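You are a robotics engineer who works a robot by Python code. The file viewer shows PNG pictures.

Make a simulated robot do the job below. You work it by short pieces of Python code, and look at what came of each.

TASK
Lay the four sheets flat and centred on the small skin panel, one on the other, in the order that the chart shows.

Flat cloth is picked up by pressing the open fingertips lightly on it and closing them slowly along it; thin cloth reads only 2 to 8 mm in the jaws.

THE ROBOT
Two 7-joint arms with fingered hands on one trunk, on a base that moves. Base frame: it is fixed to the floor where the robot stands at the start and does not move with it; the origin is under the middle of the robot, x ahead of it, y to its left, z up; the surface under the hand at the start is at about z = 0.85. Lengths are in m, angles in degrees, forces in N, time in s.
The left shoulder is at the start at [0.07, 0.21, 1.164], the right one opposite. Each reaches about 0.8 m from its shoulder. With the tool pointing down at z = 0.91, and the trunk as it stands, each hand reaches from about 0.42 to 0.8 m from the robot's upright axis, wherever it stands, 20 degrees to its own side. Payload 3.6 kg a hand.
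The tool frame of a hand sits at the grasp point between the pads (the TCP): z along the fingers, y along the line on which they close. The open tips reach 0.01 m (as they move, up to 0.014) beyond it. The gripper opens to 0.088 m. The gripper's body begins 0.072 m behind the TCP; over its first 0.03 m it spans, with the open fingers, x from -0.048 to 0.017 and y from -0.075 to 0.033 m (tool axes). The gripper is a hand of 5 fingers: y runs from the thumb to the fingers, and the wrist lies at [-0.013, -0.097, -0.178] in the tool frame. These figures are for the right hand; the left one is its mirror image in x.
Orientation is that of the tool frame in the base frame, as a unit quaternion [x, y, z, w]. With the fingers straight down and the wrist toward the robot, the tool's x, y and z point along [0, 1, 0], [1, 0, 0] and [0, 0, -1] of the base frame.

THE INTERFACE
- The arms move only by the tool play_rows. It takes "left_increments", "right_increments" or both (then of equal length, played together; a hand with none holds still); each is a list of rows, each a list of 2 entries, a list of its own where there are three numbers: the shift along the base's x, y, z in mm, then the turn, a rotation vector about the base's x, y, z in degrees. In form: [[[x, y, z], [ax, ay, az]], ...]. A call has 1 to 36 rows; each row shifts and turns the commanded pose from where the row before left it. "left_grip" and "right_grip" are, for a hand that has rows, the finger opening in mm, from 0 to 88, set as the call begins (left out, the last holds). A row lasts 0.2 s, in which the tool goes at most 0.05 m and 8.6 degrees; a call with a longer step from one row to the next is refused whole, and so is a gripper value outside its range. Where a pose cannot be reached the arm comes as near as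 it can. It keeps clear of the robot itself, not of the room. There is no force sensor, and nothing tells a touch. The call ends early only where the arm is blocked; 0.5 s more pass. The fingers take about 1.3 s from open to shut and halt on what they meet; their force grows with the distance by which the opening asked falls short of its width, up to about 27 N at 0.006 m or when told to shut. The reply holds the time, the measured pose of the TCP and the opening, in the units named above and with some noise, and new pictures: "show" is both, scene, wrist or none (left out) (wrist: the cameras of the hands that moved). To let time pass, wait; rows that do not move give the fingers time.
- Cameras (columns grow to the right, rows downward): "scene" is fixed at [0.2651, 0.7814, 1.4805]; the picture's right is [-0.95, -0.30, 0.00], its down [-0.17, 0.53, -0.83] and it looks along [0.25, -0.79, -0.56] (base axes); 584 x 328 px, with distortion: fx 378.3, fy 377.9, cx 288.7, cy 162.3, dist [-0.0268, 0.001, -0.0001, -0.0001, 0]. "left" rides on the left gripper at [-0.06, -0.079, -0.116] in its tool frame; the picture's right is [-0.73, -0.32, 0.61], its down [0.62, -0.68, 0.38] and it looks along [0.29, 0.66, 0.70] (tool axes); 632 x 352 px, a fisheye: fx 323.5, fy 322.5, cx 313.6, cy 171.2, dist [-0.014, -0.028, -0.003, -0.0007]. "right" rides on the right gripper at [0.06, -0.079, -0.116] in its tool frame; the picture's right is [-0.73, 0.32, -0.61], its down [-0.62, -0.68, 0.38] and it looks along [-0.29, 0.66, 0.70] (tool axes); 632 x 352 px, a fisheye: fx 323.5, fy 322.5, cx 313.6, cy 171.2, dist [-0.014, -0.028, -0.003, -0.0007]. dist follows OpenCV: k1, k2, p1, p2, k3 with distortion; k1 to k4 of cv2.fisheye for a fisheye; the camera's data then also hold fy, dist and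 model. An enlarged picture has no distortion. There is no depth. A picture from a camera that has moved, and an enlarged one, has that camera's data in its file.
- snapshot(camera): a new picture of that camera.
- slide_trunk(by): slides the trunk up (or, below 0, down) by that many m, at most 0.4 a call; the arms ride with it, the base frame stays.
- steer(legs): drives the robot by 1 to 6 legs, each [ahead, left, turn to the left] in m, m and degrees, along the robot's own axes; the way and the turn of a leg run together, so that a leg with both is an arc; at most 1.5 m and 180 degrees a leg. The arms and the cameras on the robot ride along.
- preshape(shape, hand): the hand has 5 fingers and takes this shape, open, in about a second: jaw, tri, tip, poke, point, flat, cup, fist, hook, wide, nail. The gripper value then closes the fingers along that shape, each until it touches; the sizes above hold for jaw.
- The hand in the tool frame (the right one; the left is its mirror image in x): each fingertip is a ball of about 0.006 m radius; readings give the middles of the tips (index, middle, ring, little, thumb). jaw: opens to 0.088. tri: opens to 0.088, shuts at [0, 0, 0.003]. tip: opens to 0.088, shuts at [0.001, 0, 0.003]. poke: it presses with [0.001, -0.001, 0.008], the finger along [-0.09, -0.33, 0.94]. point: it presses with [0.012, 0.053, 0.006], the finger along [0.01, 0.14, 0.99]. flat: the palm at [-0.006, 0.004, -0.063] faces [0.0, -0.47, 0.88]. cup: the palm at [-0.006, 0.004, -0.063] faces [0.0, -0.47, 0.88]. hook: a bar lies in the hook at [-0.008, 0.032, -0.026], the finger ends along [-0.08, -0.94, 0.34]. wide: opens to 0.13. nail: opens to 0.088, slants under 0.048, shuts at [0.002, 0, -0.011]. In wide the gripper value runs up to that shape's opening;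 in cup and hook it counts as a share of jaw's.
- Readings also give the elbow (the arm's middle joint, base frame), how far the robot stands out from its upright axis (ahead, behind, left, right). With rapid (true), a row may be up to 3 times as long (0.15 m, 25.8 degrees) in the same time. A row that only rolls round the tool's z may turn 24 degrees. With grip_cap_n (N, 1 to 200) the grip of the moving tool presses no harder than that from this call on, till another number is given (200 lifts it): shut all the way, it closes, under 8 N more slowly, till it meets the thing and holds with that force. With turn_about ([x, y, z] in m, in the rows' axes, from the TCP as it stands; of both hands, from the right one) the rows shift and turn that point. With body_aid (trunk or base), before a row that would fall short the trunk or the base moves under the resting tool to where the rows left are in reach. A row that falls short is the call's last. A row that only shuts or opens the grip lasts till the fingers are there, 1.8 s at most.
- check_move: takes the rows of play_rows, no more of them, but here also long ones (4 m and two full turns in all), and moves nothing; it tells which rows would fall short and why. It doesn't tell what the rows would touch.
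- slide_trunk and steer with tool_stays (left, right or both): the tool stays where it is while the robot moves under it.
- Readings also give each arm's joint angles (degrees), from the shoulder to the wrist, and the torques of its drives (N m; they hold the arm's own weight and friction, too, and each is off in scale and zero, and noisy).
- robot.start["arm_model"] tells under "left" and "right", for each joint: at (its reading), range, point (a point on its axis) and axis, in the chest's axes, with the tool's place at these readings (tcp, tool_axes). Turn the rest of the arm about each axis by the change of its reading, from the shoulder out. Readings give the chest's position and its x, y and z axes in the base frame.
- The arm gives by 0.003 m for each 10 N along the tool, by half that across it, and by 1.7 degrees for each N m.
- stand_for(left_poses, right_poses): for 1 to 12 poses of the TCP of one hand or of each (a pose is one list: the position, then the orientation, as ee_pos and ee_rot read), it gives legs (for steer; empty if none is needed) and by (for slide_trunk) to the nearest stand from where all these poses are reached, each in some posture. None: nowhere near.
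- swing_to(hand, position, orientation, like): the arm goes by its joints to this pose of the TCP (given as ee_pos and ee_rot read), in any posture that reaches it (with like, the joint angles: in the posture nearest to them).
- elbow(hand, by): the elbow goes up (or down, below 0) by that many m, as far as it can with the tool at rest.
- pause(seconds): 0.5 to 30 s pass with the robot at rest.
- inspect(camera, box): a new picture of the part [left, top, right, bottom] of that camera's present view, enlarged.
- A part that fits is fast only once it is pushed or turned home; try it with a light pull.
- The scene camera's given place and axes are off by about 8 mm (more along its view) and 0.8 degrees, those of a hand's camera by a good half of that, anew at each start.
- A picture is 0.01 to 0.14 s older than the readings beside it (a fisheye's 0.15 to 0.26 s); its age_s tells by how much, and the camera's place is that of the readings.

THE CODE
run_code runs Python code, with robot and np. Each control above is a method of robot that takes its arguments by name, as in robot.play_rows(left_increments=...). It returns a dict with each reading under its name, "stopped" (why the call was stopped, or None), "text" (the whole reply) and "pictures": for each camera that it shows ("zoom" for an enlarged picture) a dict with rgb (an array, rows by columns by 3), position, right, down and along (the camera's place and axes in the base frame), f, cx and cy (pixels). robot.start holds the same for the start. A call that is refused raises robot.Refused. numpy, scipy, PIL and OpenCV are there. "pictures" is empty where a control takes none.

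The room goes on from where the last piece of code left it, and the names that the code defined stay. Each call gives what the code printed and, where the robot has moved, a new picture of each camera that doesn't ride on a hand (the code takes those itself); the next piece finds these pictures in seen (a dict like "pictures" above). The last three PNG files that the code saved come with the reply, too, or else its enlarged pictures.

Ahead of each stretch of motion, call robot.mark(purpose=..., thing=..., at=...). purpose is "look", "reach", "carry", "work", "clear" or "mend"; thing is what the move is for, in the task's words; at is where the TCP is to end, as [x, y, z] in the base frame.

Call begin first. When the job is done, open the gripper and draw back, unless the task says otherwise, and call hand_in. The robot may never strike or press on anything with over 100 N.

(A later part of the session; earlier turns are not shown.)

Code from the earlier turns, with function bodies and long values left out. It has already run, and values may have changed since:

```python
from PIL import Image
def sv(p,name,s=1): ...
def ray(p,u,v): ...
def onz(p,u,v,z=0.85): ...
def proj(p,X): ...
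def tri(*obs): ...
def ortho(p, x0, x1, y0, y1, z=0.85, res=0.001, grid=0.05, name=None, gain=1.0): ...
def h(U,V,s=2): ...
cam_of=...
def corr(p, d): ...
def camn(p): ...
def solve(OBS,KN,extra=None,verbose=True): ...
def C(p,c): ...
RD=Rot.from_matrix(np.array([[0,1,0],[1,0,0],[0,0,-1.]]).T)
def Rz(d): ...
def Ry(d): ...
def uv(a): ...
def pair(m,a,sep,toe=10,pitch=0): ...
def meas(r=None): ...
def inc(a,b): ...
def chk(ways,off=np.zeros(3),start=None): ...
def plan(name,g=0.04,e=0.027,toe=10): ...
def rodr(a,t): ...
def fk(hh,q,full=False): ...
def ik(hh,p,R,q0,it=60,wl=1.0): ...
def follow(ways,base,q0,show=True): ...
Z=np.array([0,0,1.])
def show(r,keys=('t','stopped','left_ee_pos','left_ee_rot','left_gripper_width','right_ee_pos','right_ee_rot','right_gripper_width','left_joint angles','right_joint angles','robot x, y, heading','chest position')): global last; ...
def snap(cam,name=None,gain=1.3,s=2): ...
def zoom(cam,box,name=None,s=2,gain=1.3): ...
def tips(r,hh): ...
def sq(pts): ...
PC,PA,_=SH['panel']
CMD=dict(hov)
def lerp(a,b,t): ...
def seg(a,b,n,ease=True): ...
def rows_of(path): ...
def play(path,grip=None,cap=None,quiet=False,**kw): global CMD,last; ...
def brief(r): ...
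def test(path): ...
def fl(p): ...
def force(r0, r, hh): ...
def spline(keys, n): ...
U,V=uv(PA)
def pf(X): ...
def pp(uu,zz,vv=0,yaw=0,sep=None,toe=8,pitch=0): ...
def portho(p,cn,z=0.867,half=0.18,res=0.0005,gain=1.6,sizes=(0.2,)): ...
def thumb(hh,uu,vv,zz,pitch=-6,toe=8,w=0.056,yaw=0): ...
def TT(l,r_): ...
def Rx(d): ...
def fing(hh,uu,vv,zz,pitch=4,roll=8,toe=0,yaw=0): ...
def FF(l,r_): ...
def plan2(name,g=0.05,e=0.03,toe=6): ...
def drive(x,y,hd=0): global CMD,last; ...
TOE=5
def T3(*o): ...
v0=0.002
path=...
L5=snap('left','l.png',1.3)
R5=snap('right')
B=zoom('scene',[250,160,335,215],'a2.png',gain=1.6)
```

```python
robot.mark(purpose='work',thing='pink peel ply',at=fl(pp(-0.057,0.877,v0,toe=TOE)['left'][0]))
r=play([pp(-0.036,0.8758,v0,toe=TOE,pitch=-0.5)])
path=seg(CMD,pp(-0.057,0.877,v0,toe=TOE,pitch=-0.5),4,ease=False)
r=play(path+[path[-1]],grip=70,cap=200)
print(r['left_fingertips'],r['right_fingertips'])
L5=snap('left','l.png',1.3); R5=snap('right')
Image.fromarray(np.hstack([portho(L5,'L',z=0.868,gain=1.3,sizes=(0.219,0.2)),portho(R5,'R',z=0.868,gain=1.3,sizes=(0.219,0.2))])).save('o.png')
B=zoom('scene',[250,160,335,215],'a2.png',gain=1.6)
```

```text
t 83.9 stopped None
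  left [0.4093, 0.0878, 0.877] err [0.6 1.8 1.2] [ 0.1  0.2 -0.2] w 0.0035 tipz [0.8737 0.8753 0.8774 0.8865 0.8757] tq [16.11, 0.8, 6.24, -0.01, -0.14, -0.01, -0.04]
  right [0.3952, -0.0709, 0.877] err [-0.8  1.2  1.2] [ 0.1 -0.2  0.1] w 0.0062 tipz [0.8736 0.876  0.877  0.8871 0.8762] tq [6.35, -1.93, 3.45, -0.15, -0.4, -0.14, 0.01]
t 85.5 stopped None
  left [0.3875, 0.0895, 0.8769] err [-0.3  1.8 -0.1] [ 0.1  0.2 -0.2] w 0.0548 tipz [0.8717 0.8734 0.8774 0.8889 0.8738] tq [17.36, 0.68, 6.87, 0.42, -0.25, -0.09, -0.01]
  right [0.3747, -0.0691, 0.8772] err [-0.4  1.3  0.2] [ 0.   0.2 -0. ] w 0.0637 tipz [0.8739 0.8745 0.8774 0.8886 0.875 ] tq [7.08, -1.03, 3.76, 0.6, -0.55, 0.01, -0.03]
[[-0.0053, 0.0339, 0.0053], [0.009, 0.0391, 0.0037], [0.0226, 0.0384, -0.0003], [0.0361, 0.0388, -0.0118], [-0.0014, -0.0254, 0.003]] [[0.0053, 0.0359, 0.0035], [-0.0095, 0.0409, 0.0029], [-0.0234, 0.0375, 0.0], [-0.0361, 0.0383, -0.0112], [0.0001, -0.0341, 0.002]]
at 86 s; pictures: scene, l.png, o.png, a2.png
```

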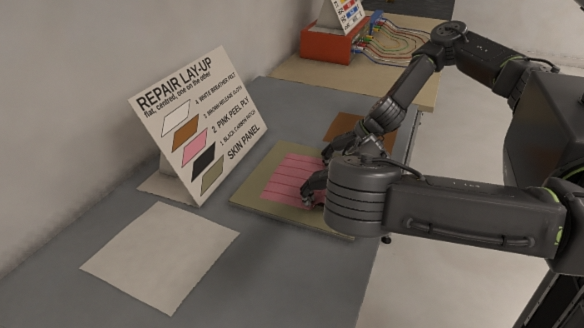

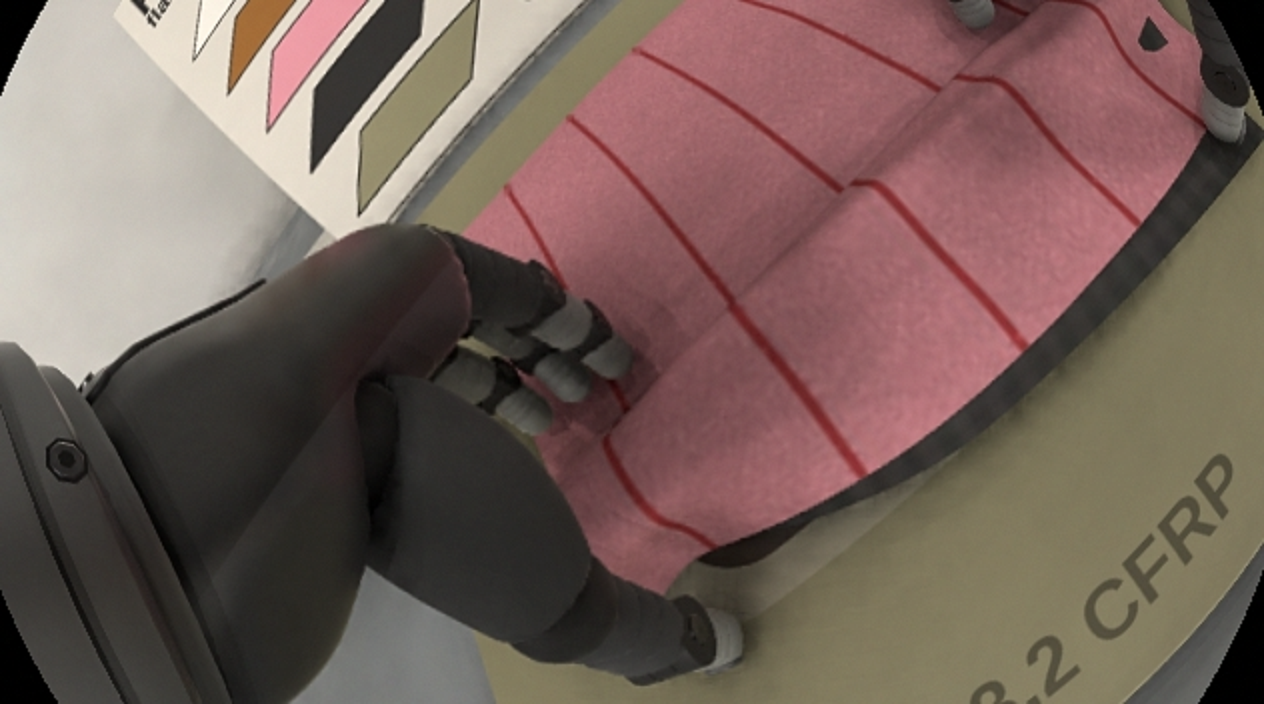

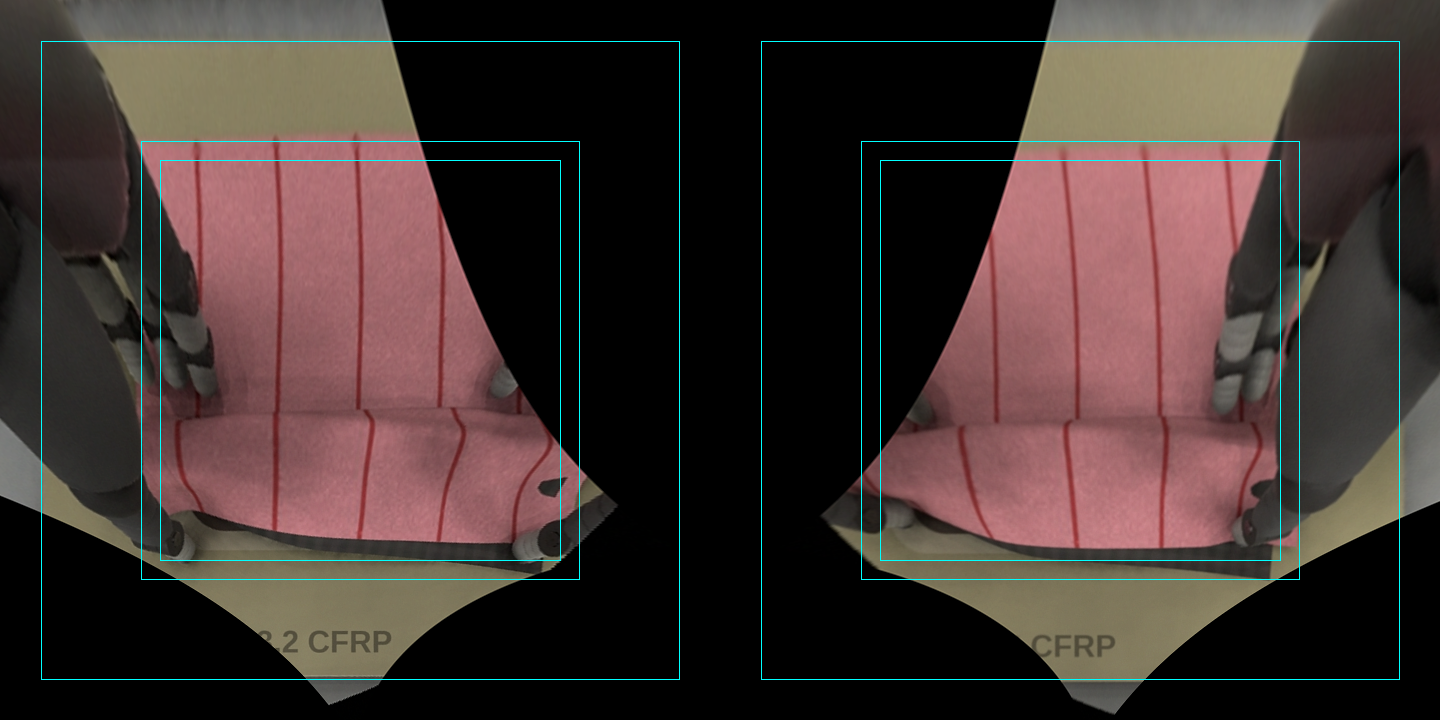

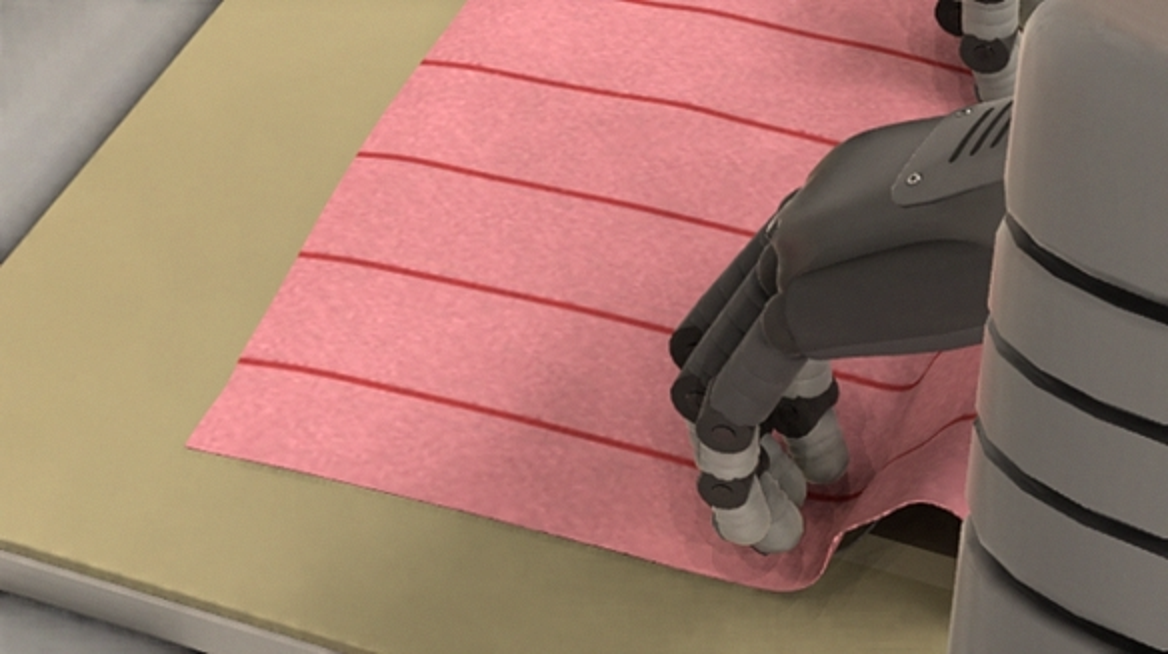

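```python
r=robot.pause(seconds=0.5); last=r; brief(r); print(r['left_fingertips'],r['right_fingertips'])
L5=snap('left'); R5=snap('right','r.png',1.3)
Image.fromarray(np.hstack([portho(L5,'L',z=0.868,gain=1.3,sizes=(0.219,0.2)),portho(R5,'R',z=0.868,gain=1.3,sizes=(0.219,0.2))])).save('o.png')
A=zoom('right',[20,0,200,130],'a1.png',gain=1.5)
```

```text
t 86.7 stopped None
  left [0.3873, 0.0896, 0.8767] err [-0.5  1.9 -0.3] [ 0.1  0.2 -0.2] w 0.0392 tipz [0.8744 0.8741 0.8772 0.8871 0.8745] tq [16.95, 0.39, 7.46, -0.05, -0.3, -0.07, 0.01]
  right [0.3747, -0.0693, 0.8772] err [-0.4  1.1  0.2] [ 0.   0.2 -0. ] w 0.055 tipz [0.8741 0.8746 0.878  0.8876 0.8732] tq [6.79, -1.25, 3.84, 0.34, -0.56, -0.11, 0.01]
[[-0.0051, 0.0244, 0.0024], [0.0089, 0.028, 0.0027], [0.0225, 0.0213, -0.0004], [0.0359, 0.0236, -0.0102], [0.001, -0.0241, 0.0021]] [[0.0054, 0.0313, 0.0033], [-0.0084, 0.035, 0.0028], [-0.0228, 0.0282, -0.0006], [-0.0357, 0.0299, -0.0102], [-0.0007, -0.032, 0.0038]]
at 87 s; pictures: scene, r.png, o.png, a1.png
```

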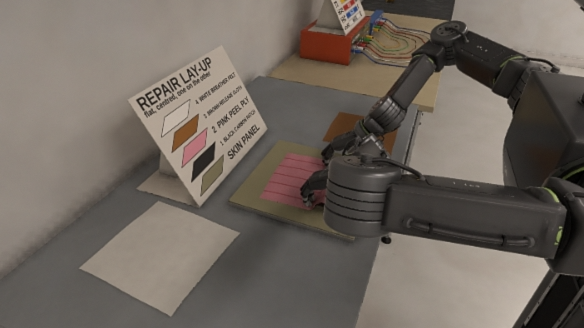

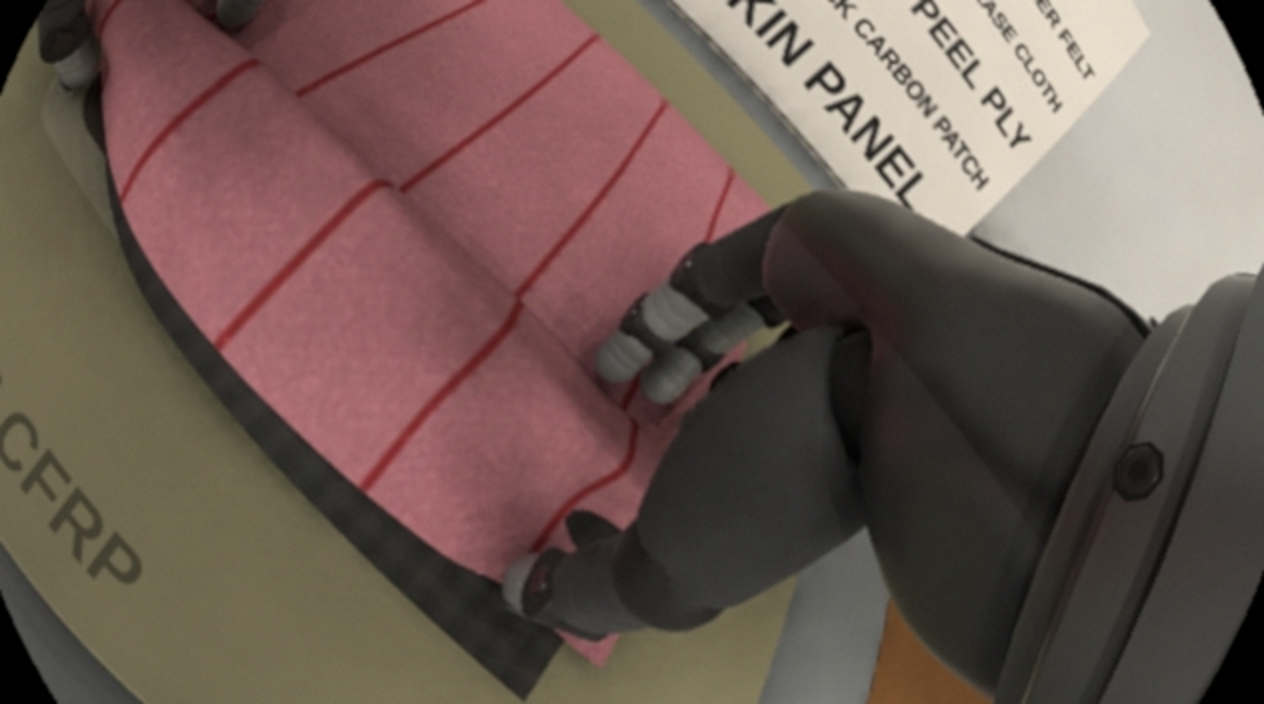

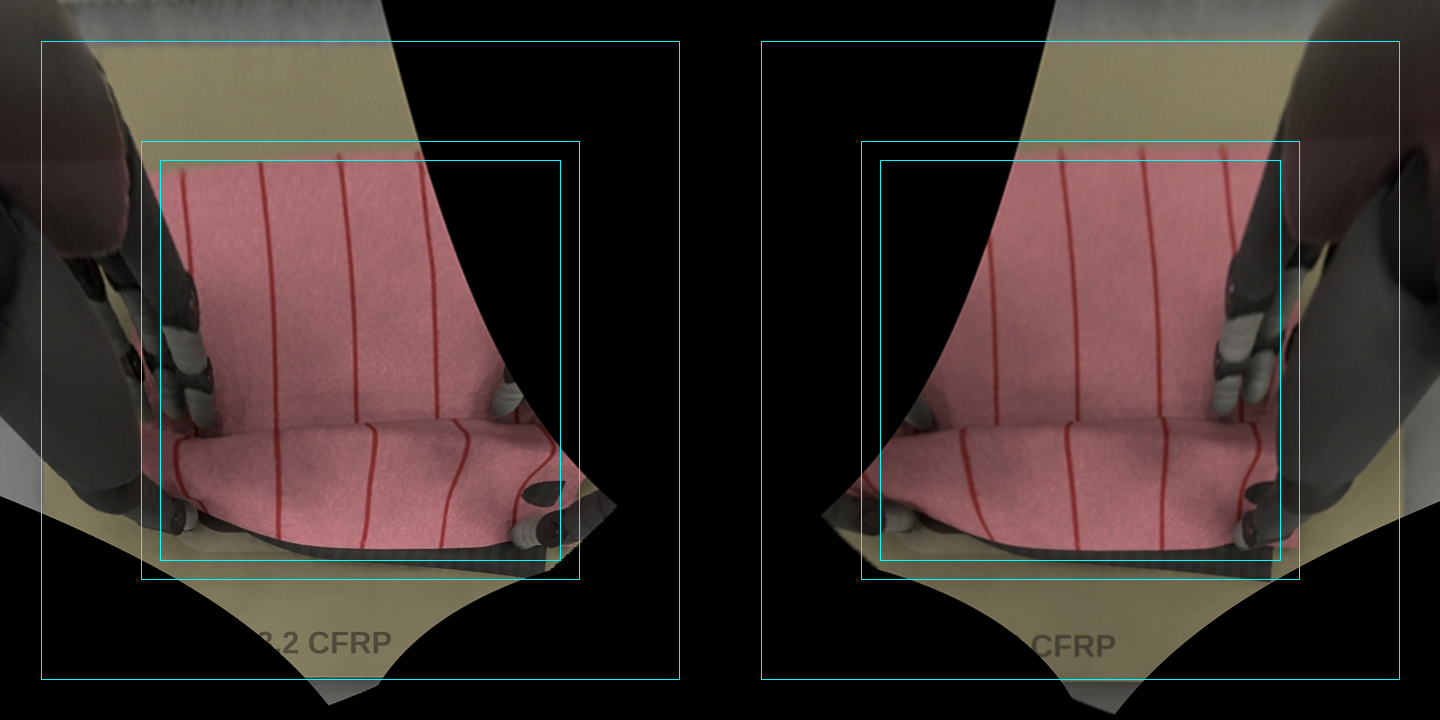

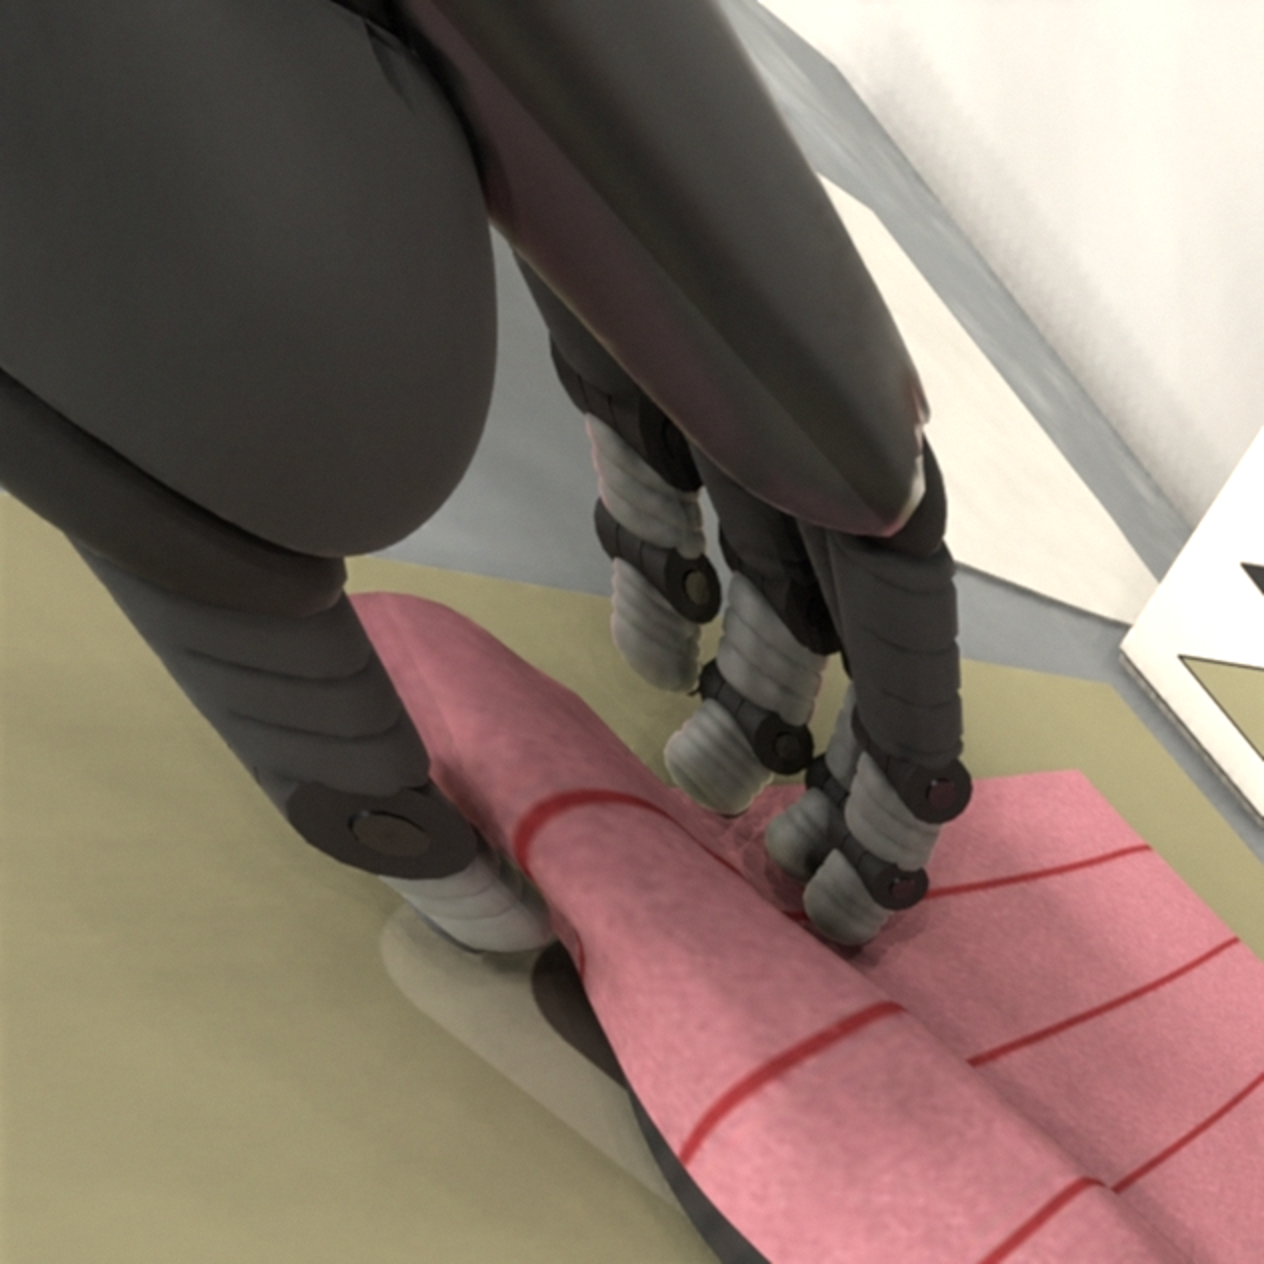

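```python
robot.mark(purpose='mend',thing='pink peel ply',at=fl(pp(-0.064,0.925,v0,toe=TOE)['left'][0]))
path=spline([CMD,pp(-0.061,0.888,v0,toe=TOE),pp(-0.064,0.925,v0,toe=TOE)],5)
r=play(path+[path[-1]])
L5=snap('left','l.png',1.3); R5=snap('right','r.png',1.3)
Image.fromarray(np.hstack([portho(L5,'L',z=0.868,gain=1.3,sizes=(0.219,0.2)),portho(R5,'R',z=0.868,gain=1.3,sizes=(0.219,0.2))])).save('o.png')
```

```text
t 88.5 stopped None
  left [0.3804, 0.0904, 0.9253] err [-0.4  2.1  0.3] [ 0.   0.2 -0.2] w 0.0688 tipz [0.9226 0.922  0.9254 0.9367 0.9237] tq [17.79, 1.19, 7.92, -0.53, -0.53, -0.05, -0.02]
  right [0.3664, -0.0696, 0.9252] err [-1.7  0.3  0.2] [-0.2  0.2  0.1] w 0.0723 tipz [0.9219 0.9225 0.9258 0.9369 0.9223] tq [6.81, -1.96, 3.95, 0.19, -0.55, -0.08, -0.02]
at 88 s; pictures: scene, l.png, r.png, o.png
```

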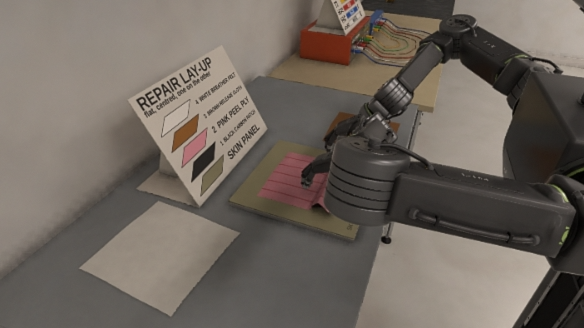

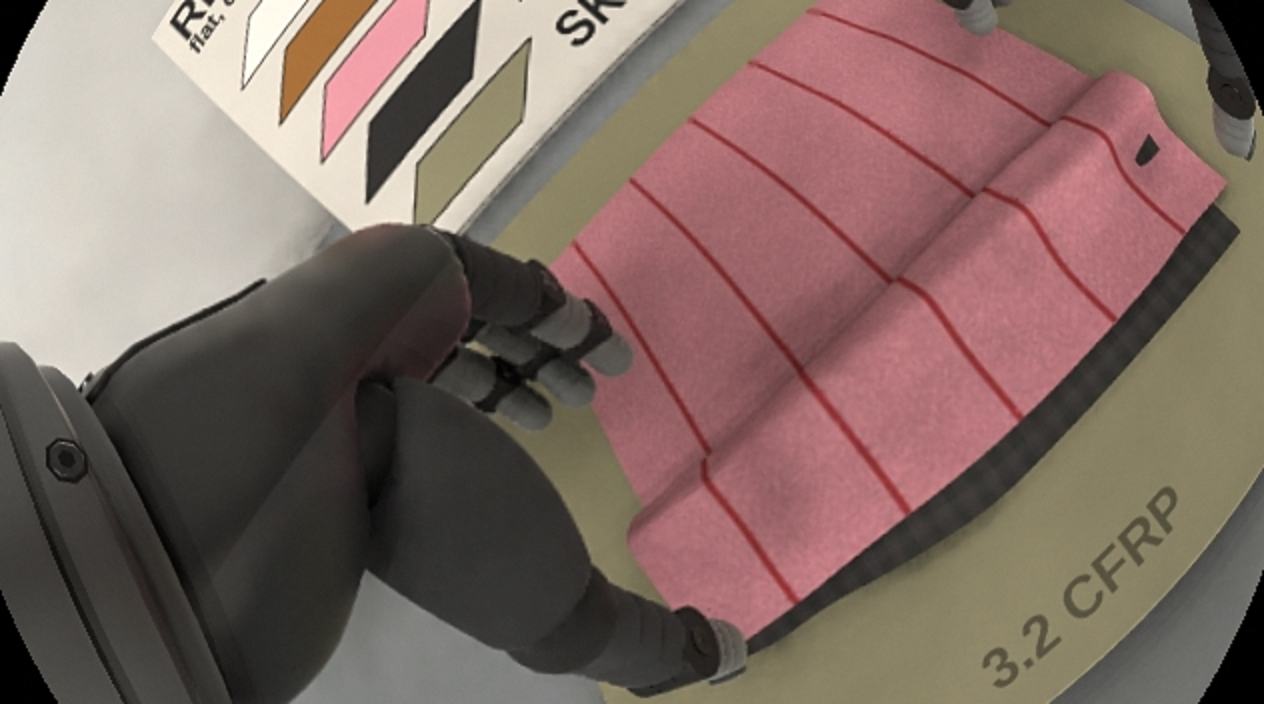

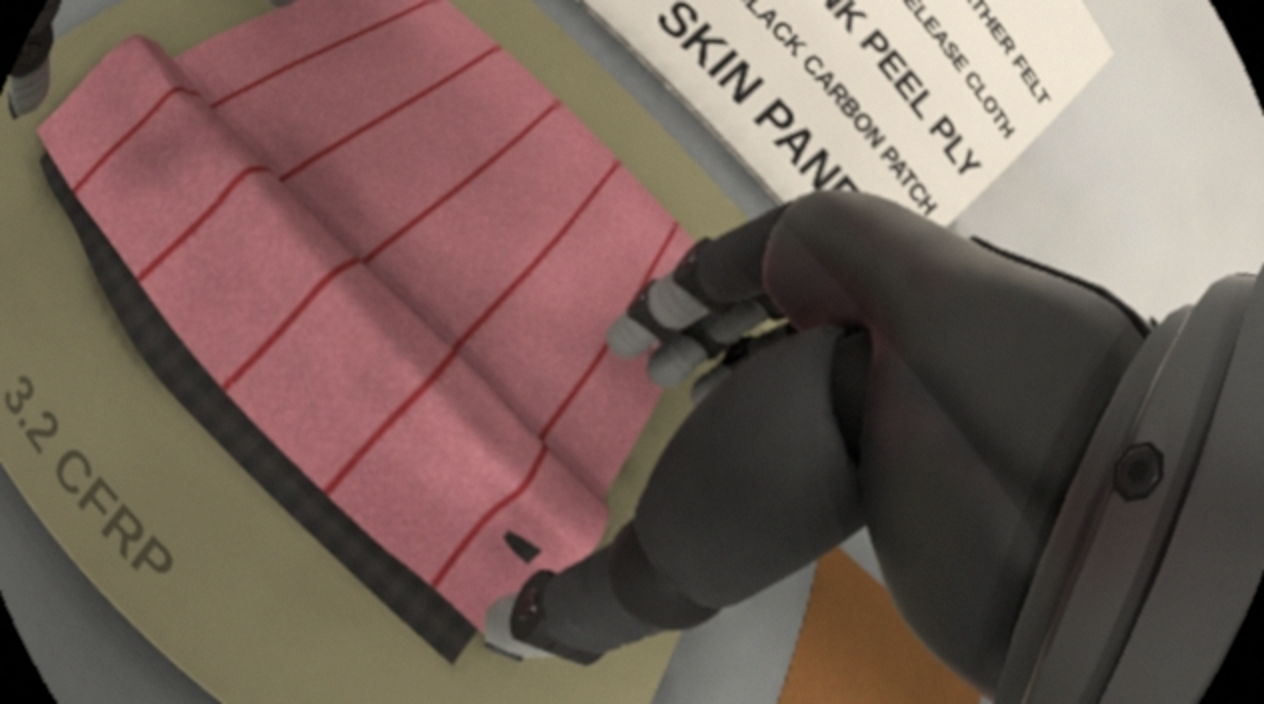

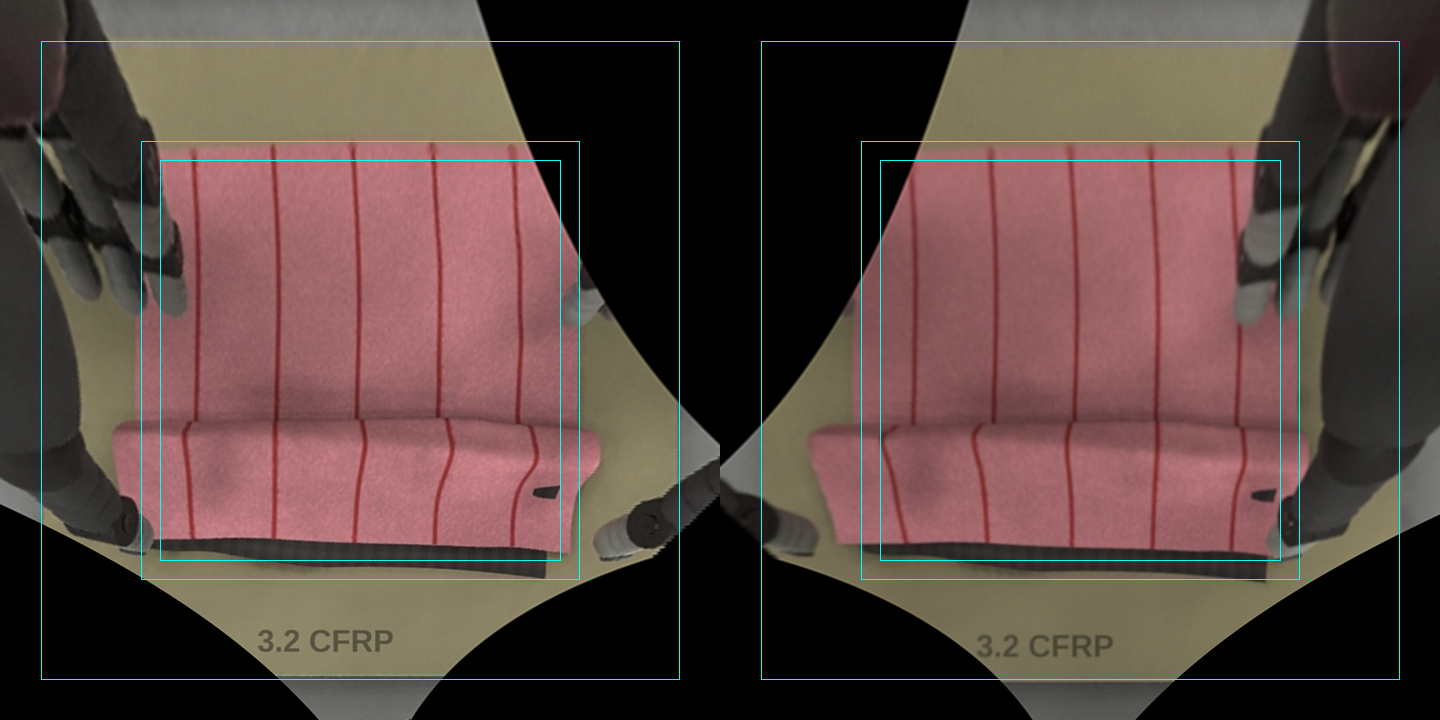

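```python
A=zoom('left',[530,20,632,125],'a1.png',gain=1.5)
A2=zoom('right',[225,220,315,335],'a2.png',gain=1.5)
B=zoom('scene',[290,180,345,222],'a3.png',gain=1.6)
for a_,b_ in(((797,602),(75,192)),((910,513),(138,279)),((1023,416),(224,387)),((1116,320),(328,491)),((1184,232),(434,585))): print('edge',T3((L5,*a_),(R5,*b_)))
print('poke',T3((L5,1141,166),(R5,506,534)))
print('black nr',T3((L5,1240,231),(R5,455,664)))
for a_,b_ in(((705,470),(175,90)),((806,378),(250,169)),((910,284),(345,264)),((1005,196),(440,372)),((1095,126),(532,475))): print('ridge',T3((L5,*a_),(R5,*b_)))
```

```text
edge (array([-0.0926,  0.0808,  0.8767]), [0.001, 0.001])
edge (array([-0.0931,  0.0422,  0.8783]), [0.0009, 0.0009])
edge (array([-0.0936,  0.0032,  0.8745]), [0.0009, 0.0009])
edge (array([-0.0935, -0.0361,  0.8709]), [0.0006, 0.0006])
edge (array([-0.0939, -0.0756,  0.8687]), [0.0009, 0.0009])
poke (array([-0.0684, -0.0849,  0.8702]), [0.0, 0.0])
black nr (array([-0.109 , -0.0949,  0.8638]), [0.0006, 0.0006])
ridge (array([-0.0569,  0.0751,  0.9016]), [0.002, 0.002])
ridge (array([-0.0529,  0.0401,  0.8968]), [0.0016, 0.0016])
ridge (array([-0.0487,  0.0021,  0.89  ]), [0.0007, 0.0007])
ridge (array([-0.0483, -0.0383,  0.8845]), [0.0014, 0.0014])
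ridge (array([-0.0552, -0.077 ,  0.8859]), [0.0004, 0.0004])
at 88 s; pictures: a1.png, a2.png, a3.png
```

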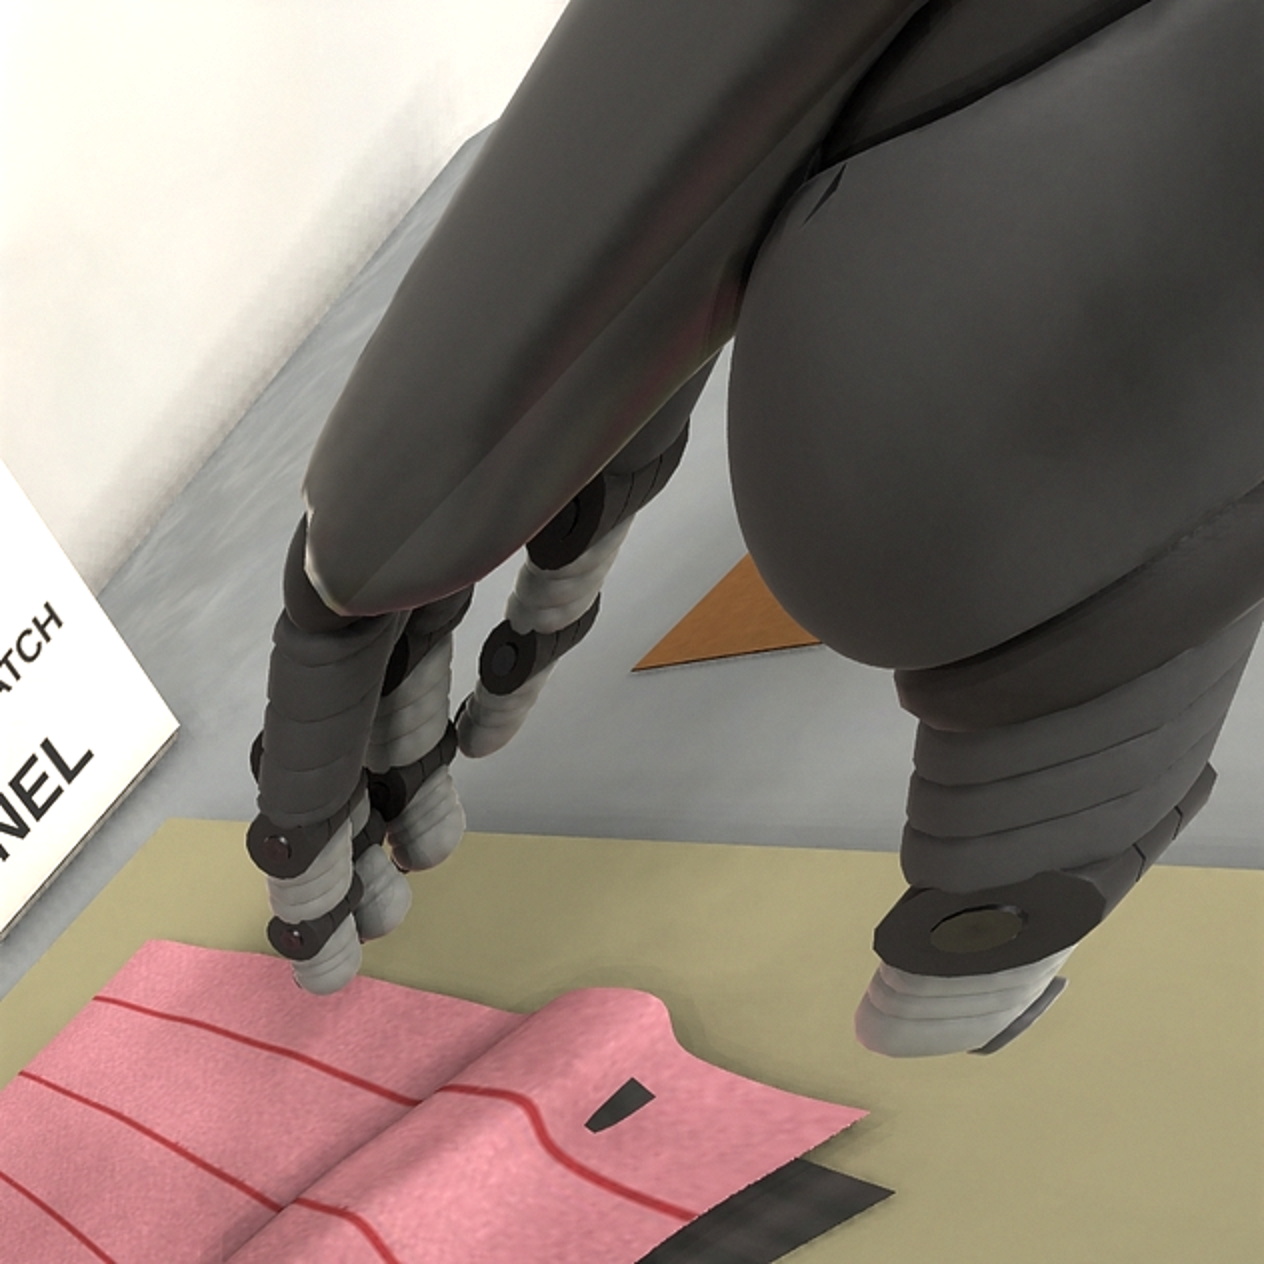

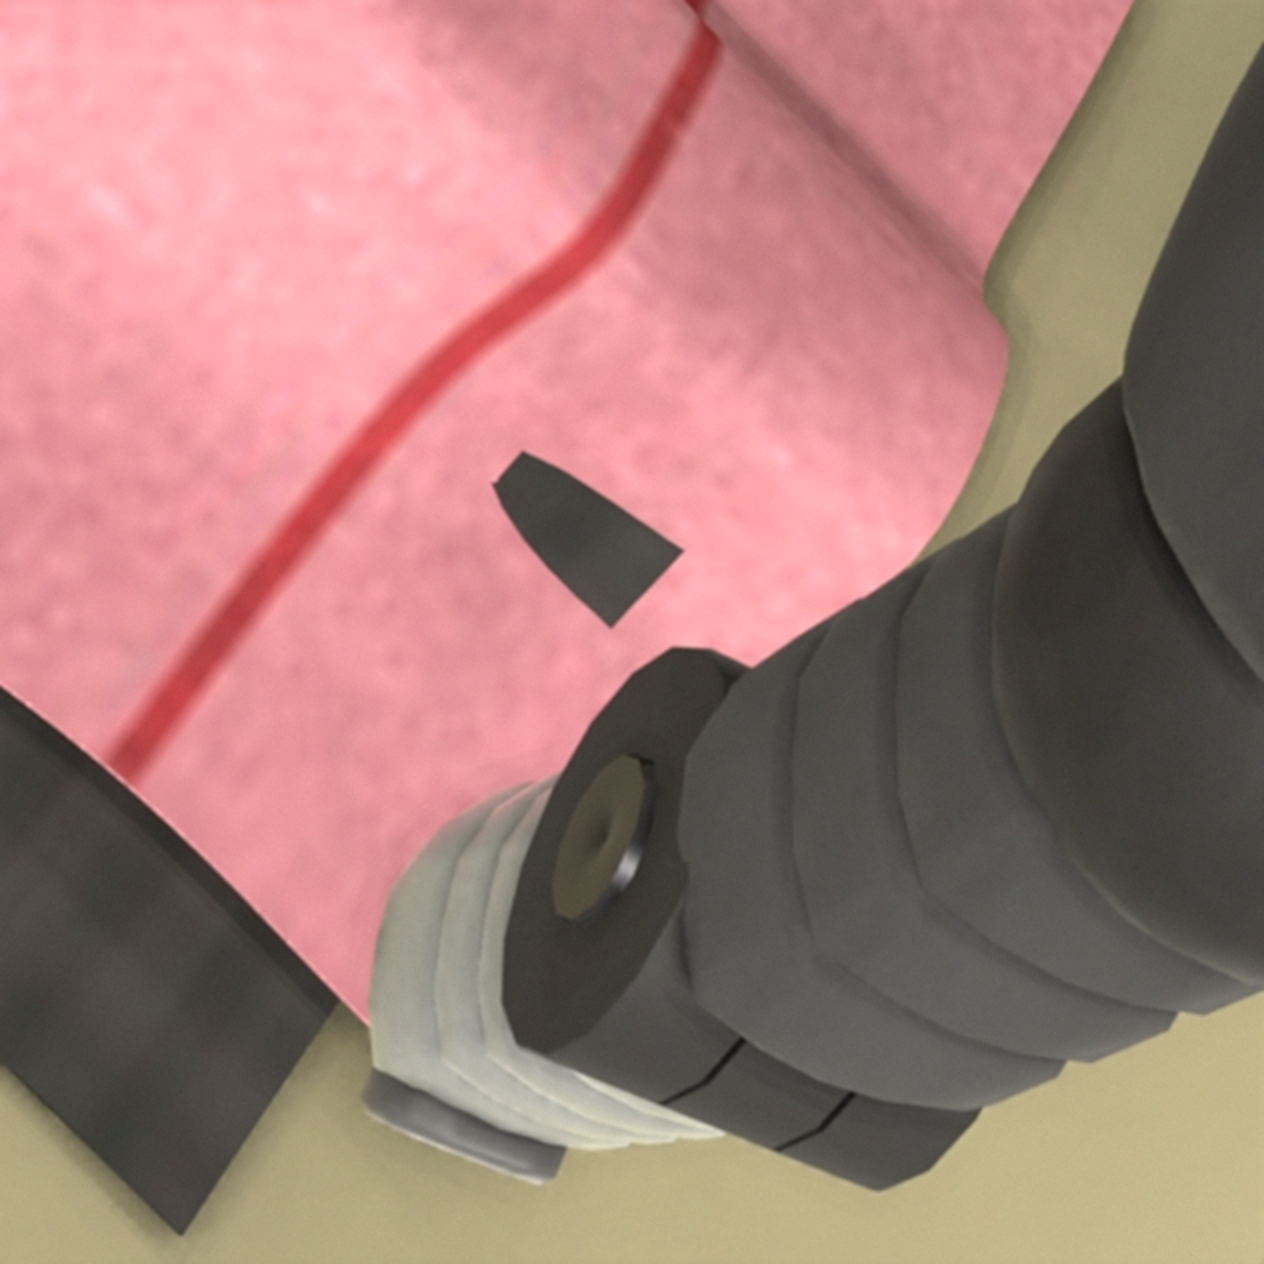

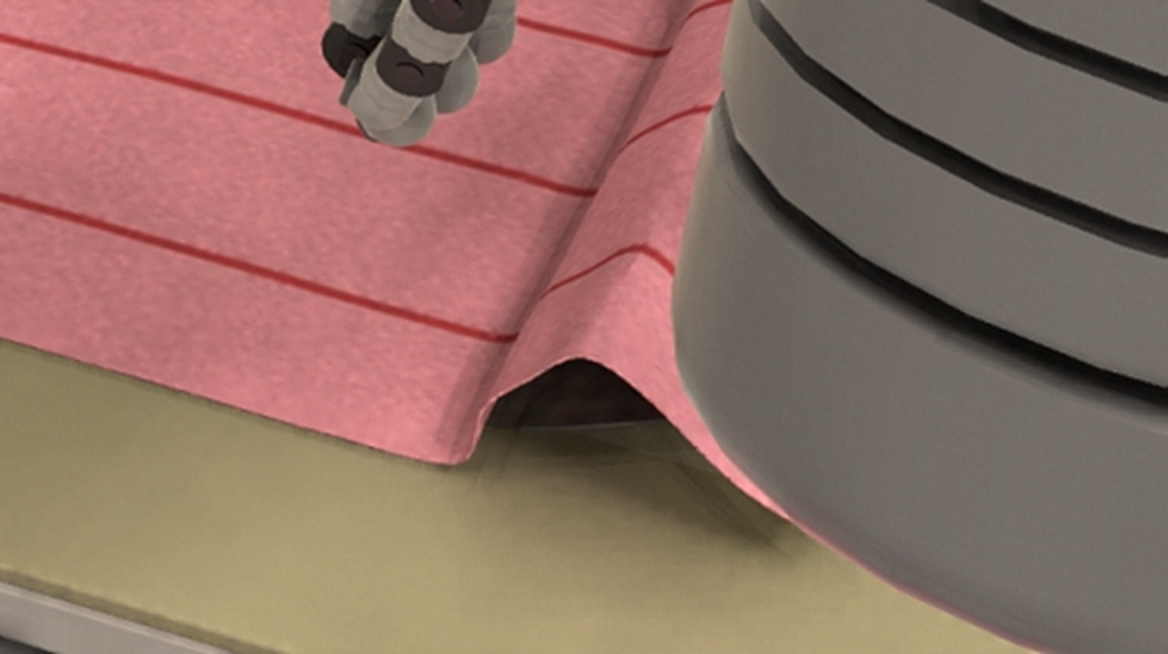

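```python
def onv(p,U_,V_,vv,s_=2):
    o,d=ray(C(p,cam_of[id(p)]),*h(U_,V_,s_)); t=(vv-(o-PC)@V)/(d@V); return pf(o+t*d)
print('left edge',[onv(B,*q,0.112) for q in((460,463),(490,402),(585,358),(780,517))])
print('right edge',[onv(A,*q,-0.108) for q in((520,1012),(575,992),(655,997),(690,1055),(868,1112))])
def fing(hh,uu,vv,zz,pitch=4,roll=7,toe=0,yaw=0,w=0.070):
    sg=1 if hh=='right' else -1
    R=Rz(PA+yaw+sg*toe)*Ry(pitch)*Rx(sg*roll)*RD
    return (PC+U*uu+V*vv+Z*zz-R.apply([-0.009*sg,w/2+0.0065,0.0028]),R)
keys=[CMD,FF((-0.046,0.083,0.915),(-0.046,-0.08,0.912)),FF((-0.05,0.083,0.899),(-0.048,-0.08,0.892)),FF((-0.059,0.083,0.887),(-0.052,-0.08,0.884)),FF((-0.063,0.083,0.8725),(-0.054,-0.08,0.8725))]
print(test(keys[1:]))
```

```text
left edge [array([-0.0378,  0.112 ,  0.8686]), array([-0.0419,  0.112 ,  0.8826]), array([-0.0563,  0.112 ,  0.8966]), array([-0.089 ,  0.112 ,  0.8763])]
right edge [array([-0.032 , -0.108 ,  0.8689]), array([-0.0433, -0.108 ,  0.8782]), array([-0.0583, -0.108 ,  0.881 ]), array([-0.0671, -0.108 ,  0.8677]), array([-0.0955, -0.108 ,  0.8639])]
every row is in reach
at 88 s; pictures: scene
```

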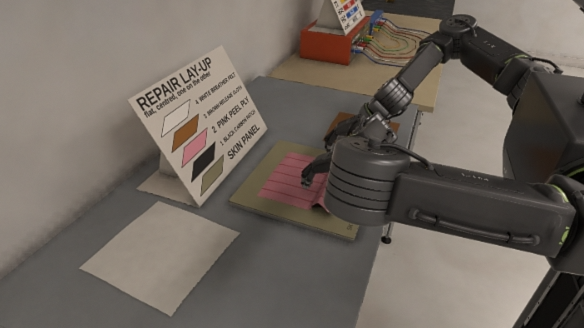

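```python
robot.mark(purpose='work',thing='pink peel ply',at=fl(fing('left',-0.069,0.083,0.8725)[0]))
keys=[CMD,FF((-0.052,0.083,0.912),(-0.05,-0.08,0.905)),FF((-0.056,0.083,0.901),(-0.053,-0.08,0.89)),FF((-0.064,0.083,0.888),(-0.054,-0.08,0.882)),FF((-0.069,0.083,0.8725),(-0.056,-0.08,0.8725))]
path=spline(keys,11)
r=play(path+[path[-1]]*2)
L5=snap('left','l.png',1.3); R5=snap('right','r.png',1.3)
Image.fromarray(np.hstack([portho(L5,'L',z=0.868,gain=1.3,sizes=(0.219,0.2)),portho(R5,'R',z=0.868,gain=1.3,sizes=(0.219,0.2))])).save('o.png')
```

```text
t 91.1 stopped None
  left [0.3328, 0.0872, 0.88] err [-1.5  2.1  0.7] [ 0.2 -0.2 -0.4] w 0.0689 tipz [0.8753 0.873  0.8748 0.8847 0.8811] tq [13.27, 0.32, 4.69, 0.81, 0.29, -0.08, 0.02]
  right [0.3346, -0.0605, 0.8804] err [-1.   0.8  1.1] [ 0.1 -0.3  0.1] w 0.0723 tipz [0.8753 0.874  0.8755 0.8862 0.8802] tq [5.01, -1.97, 2.92, 0.33, -0.21, -0.12, 0.01]
at 91 s; pictures: scene, l.png, r.png, o.png
```

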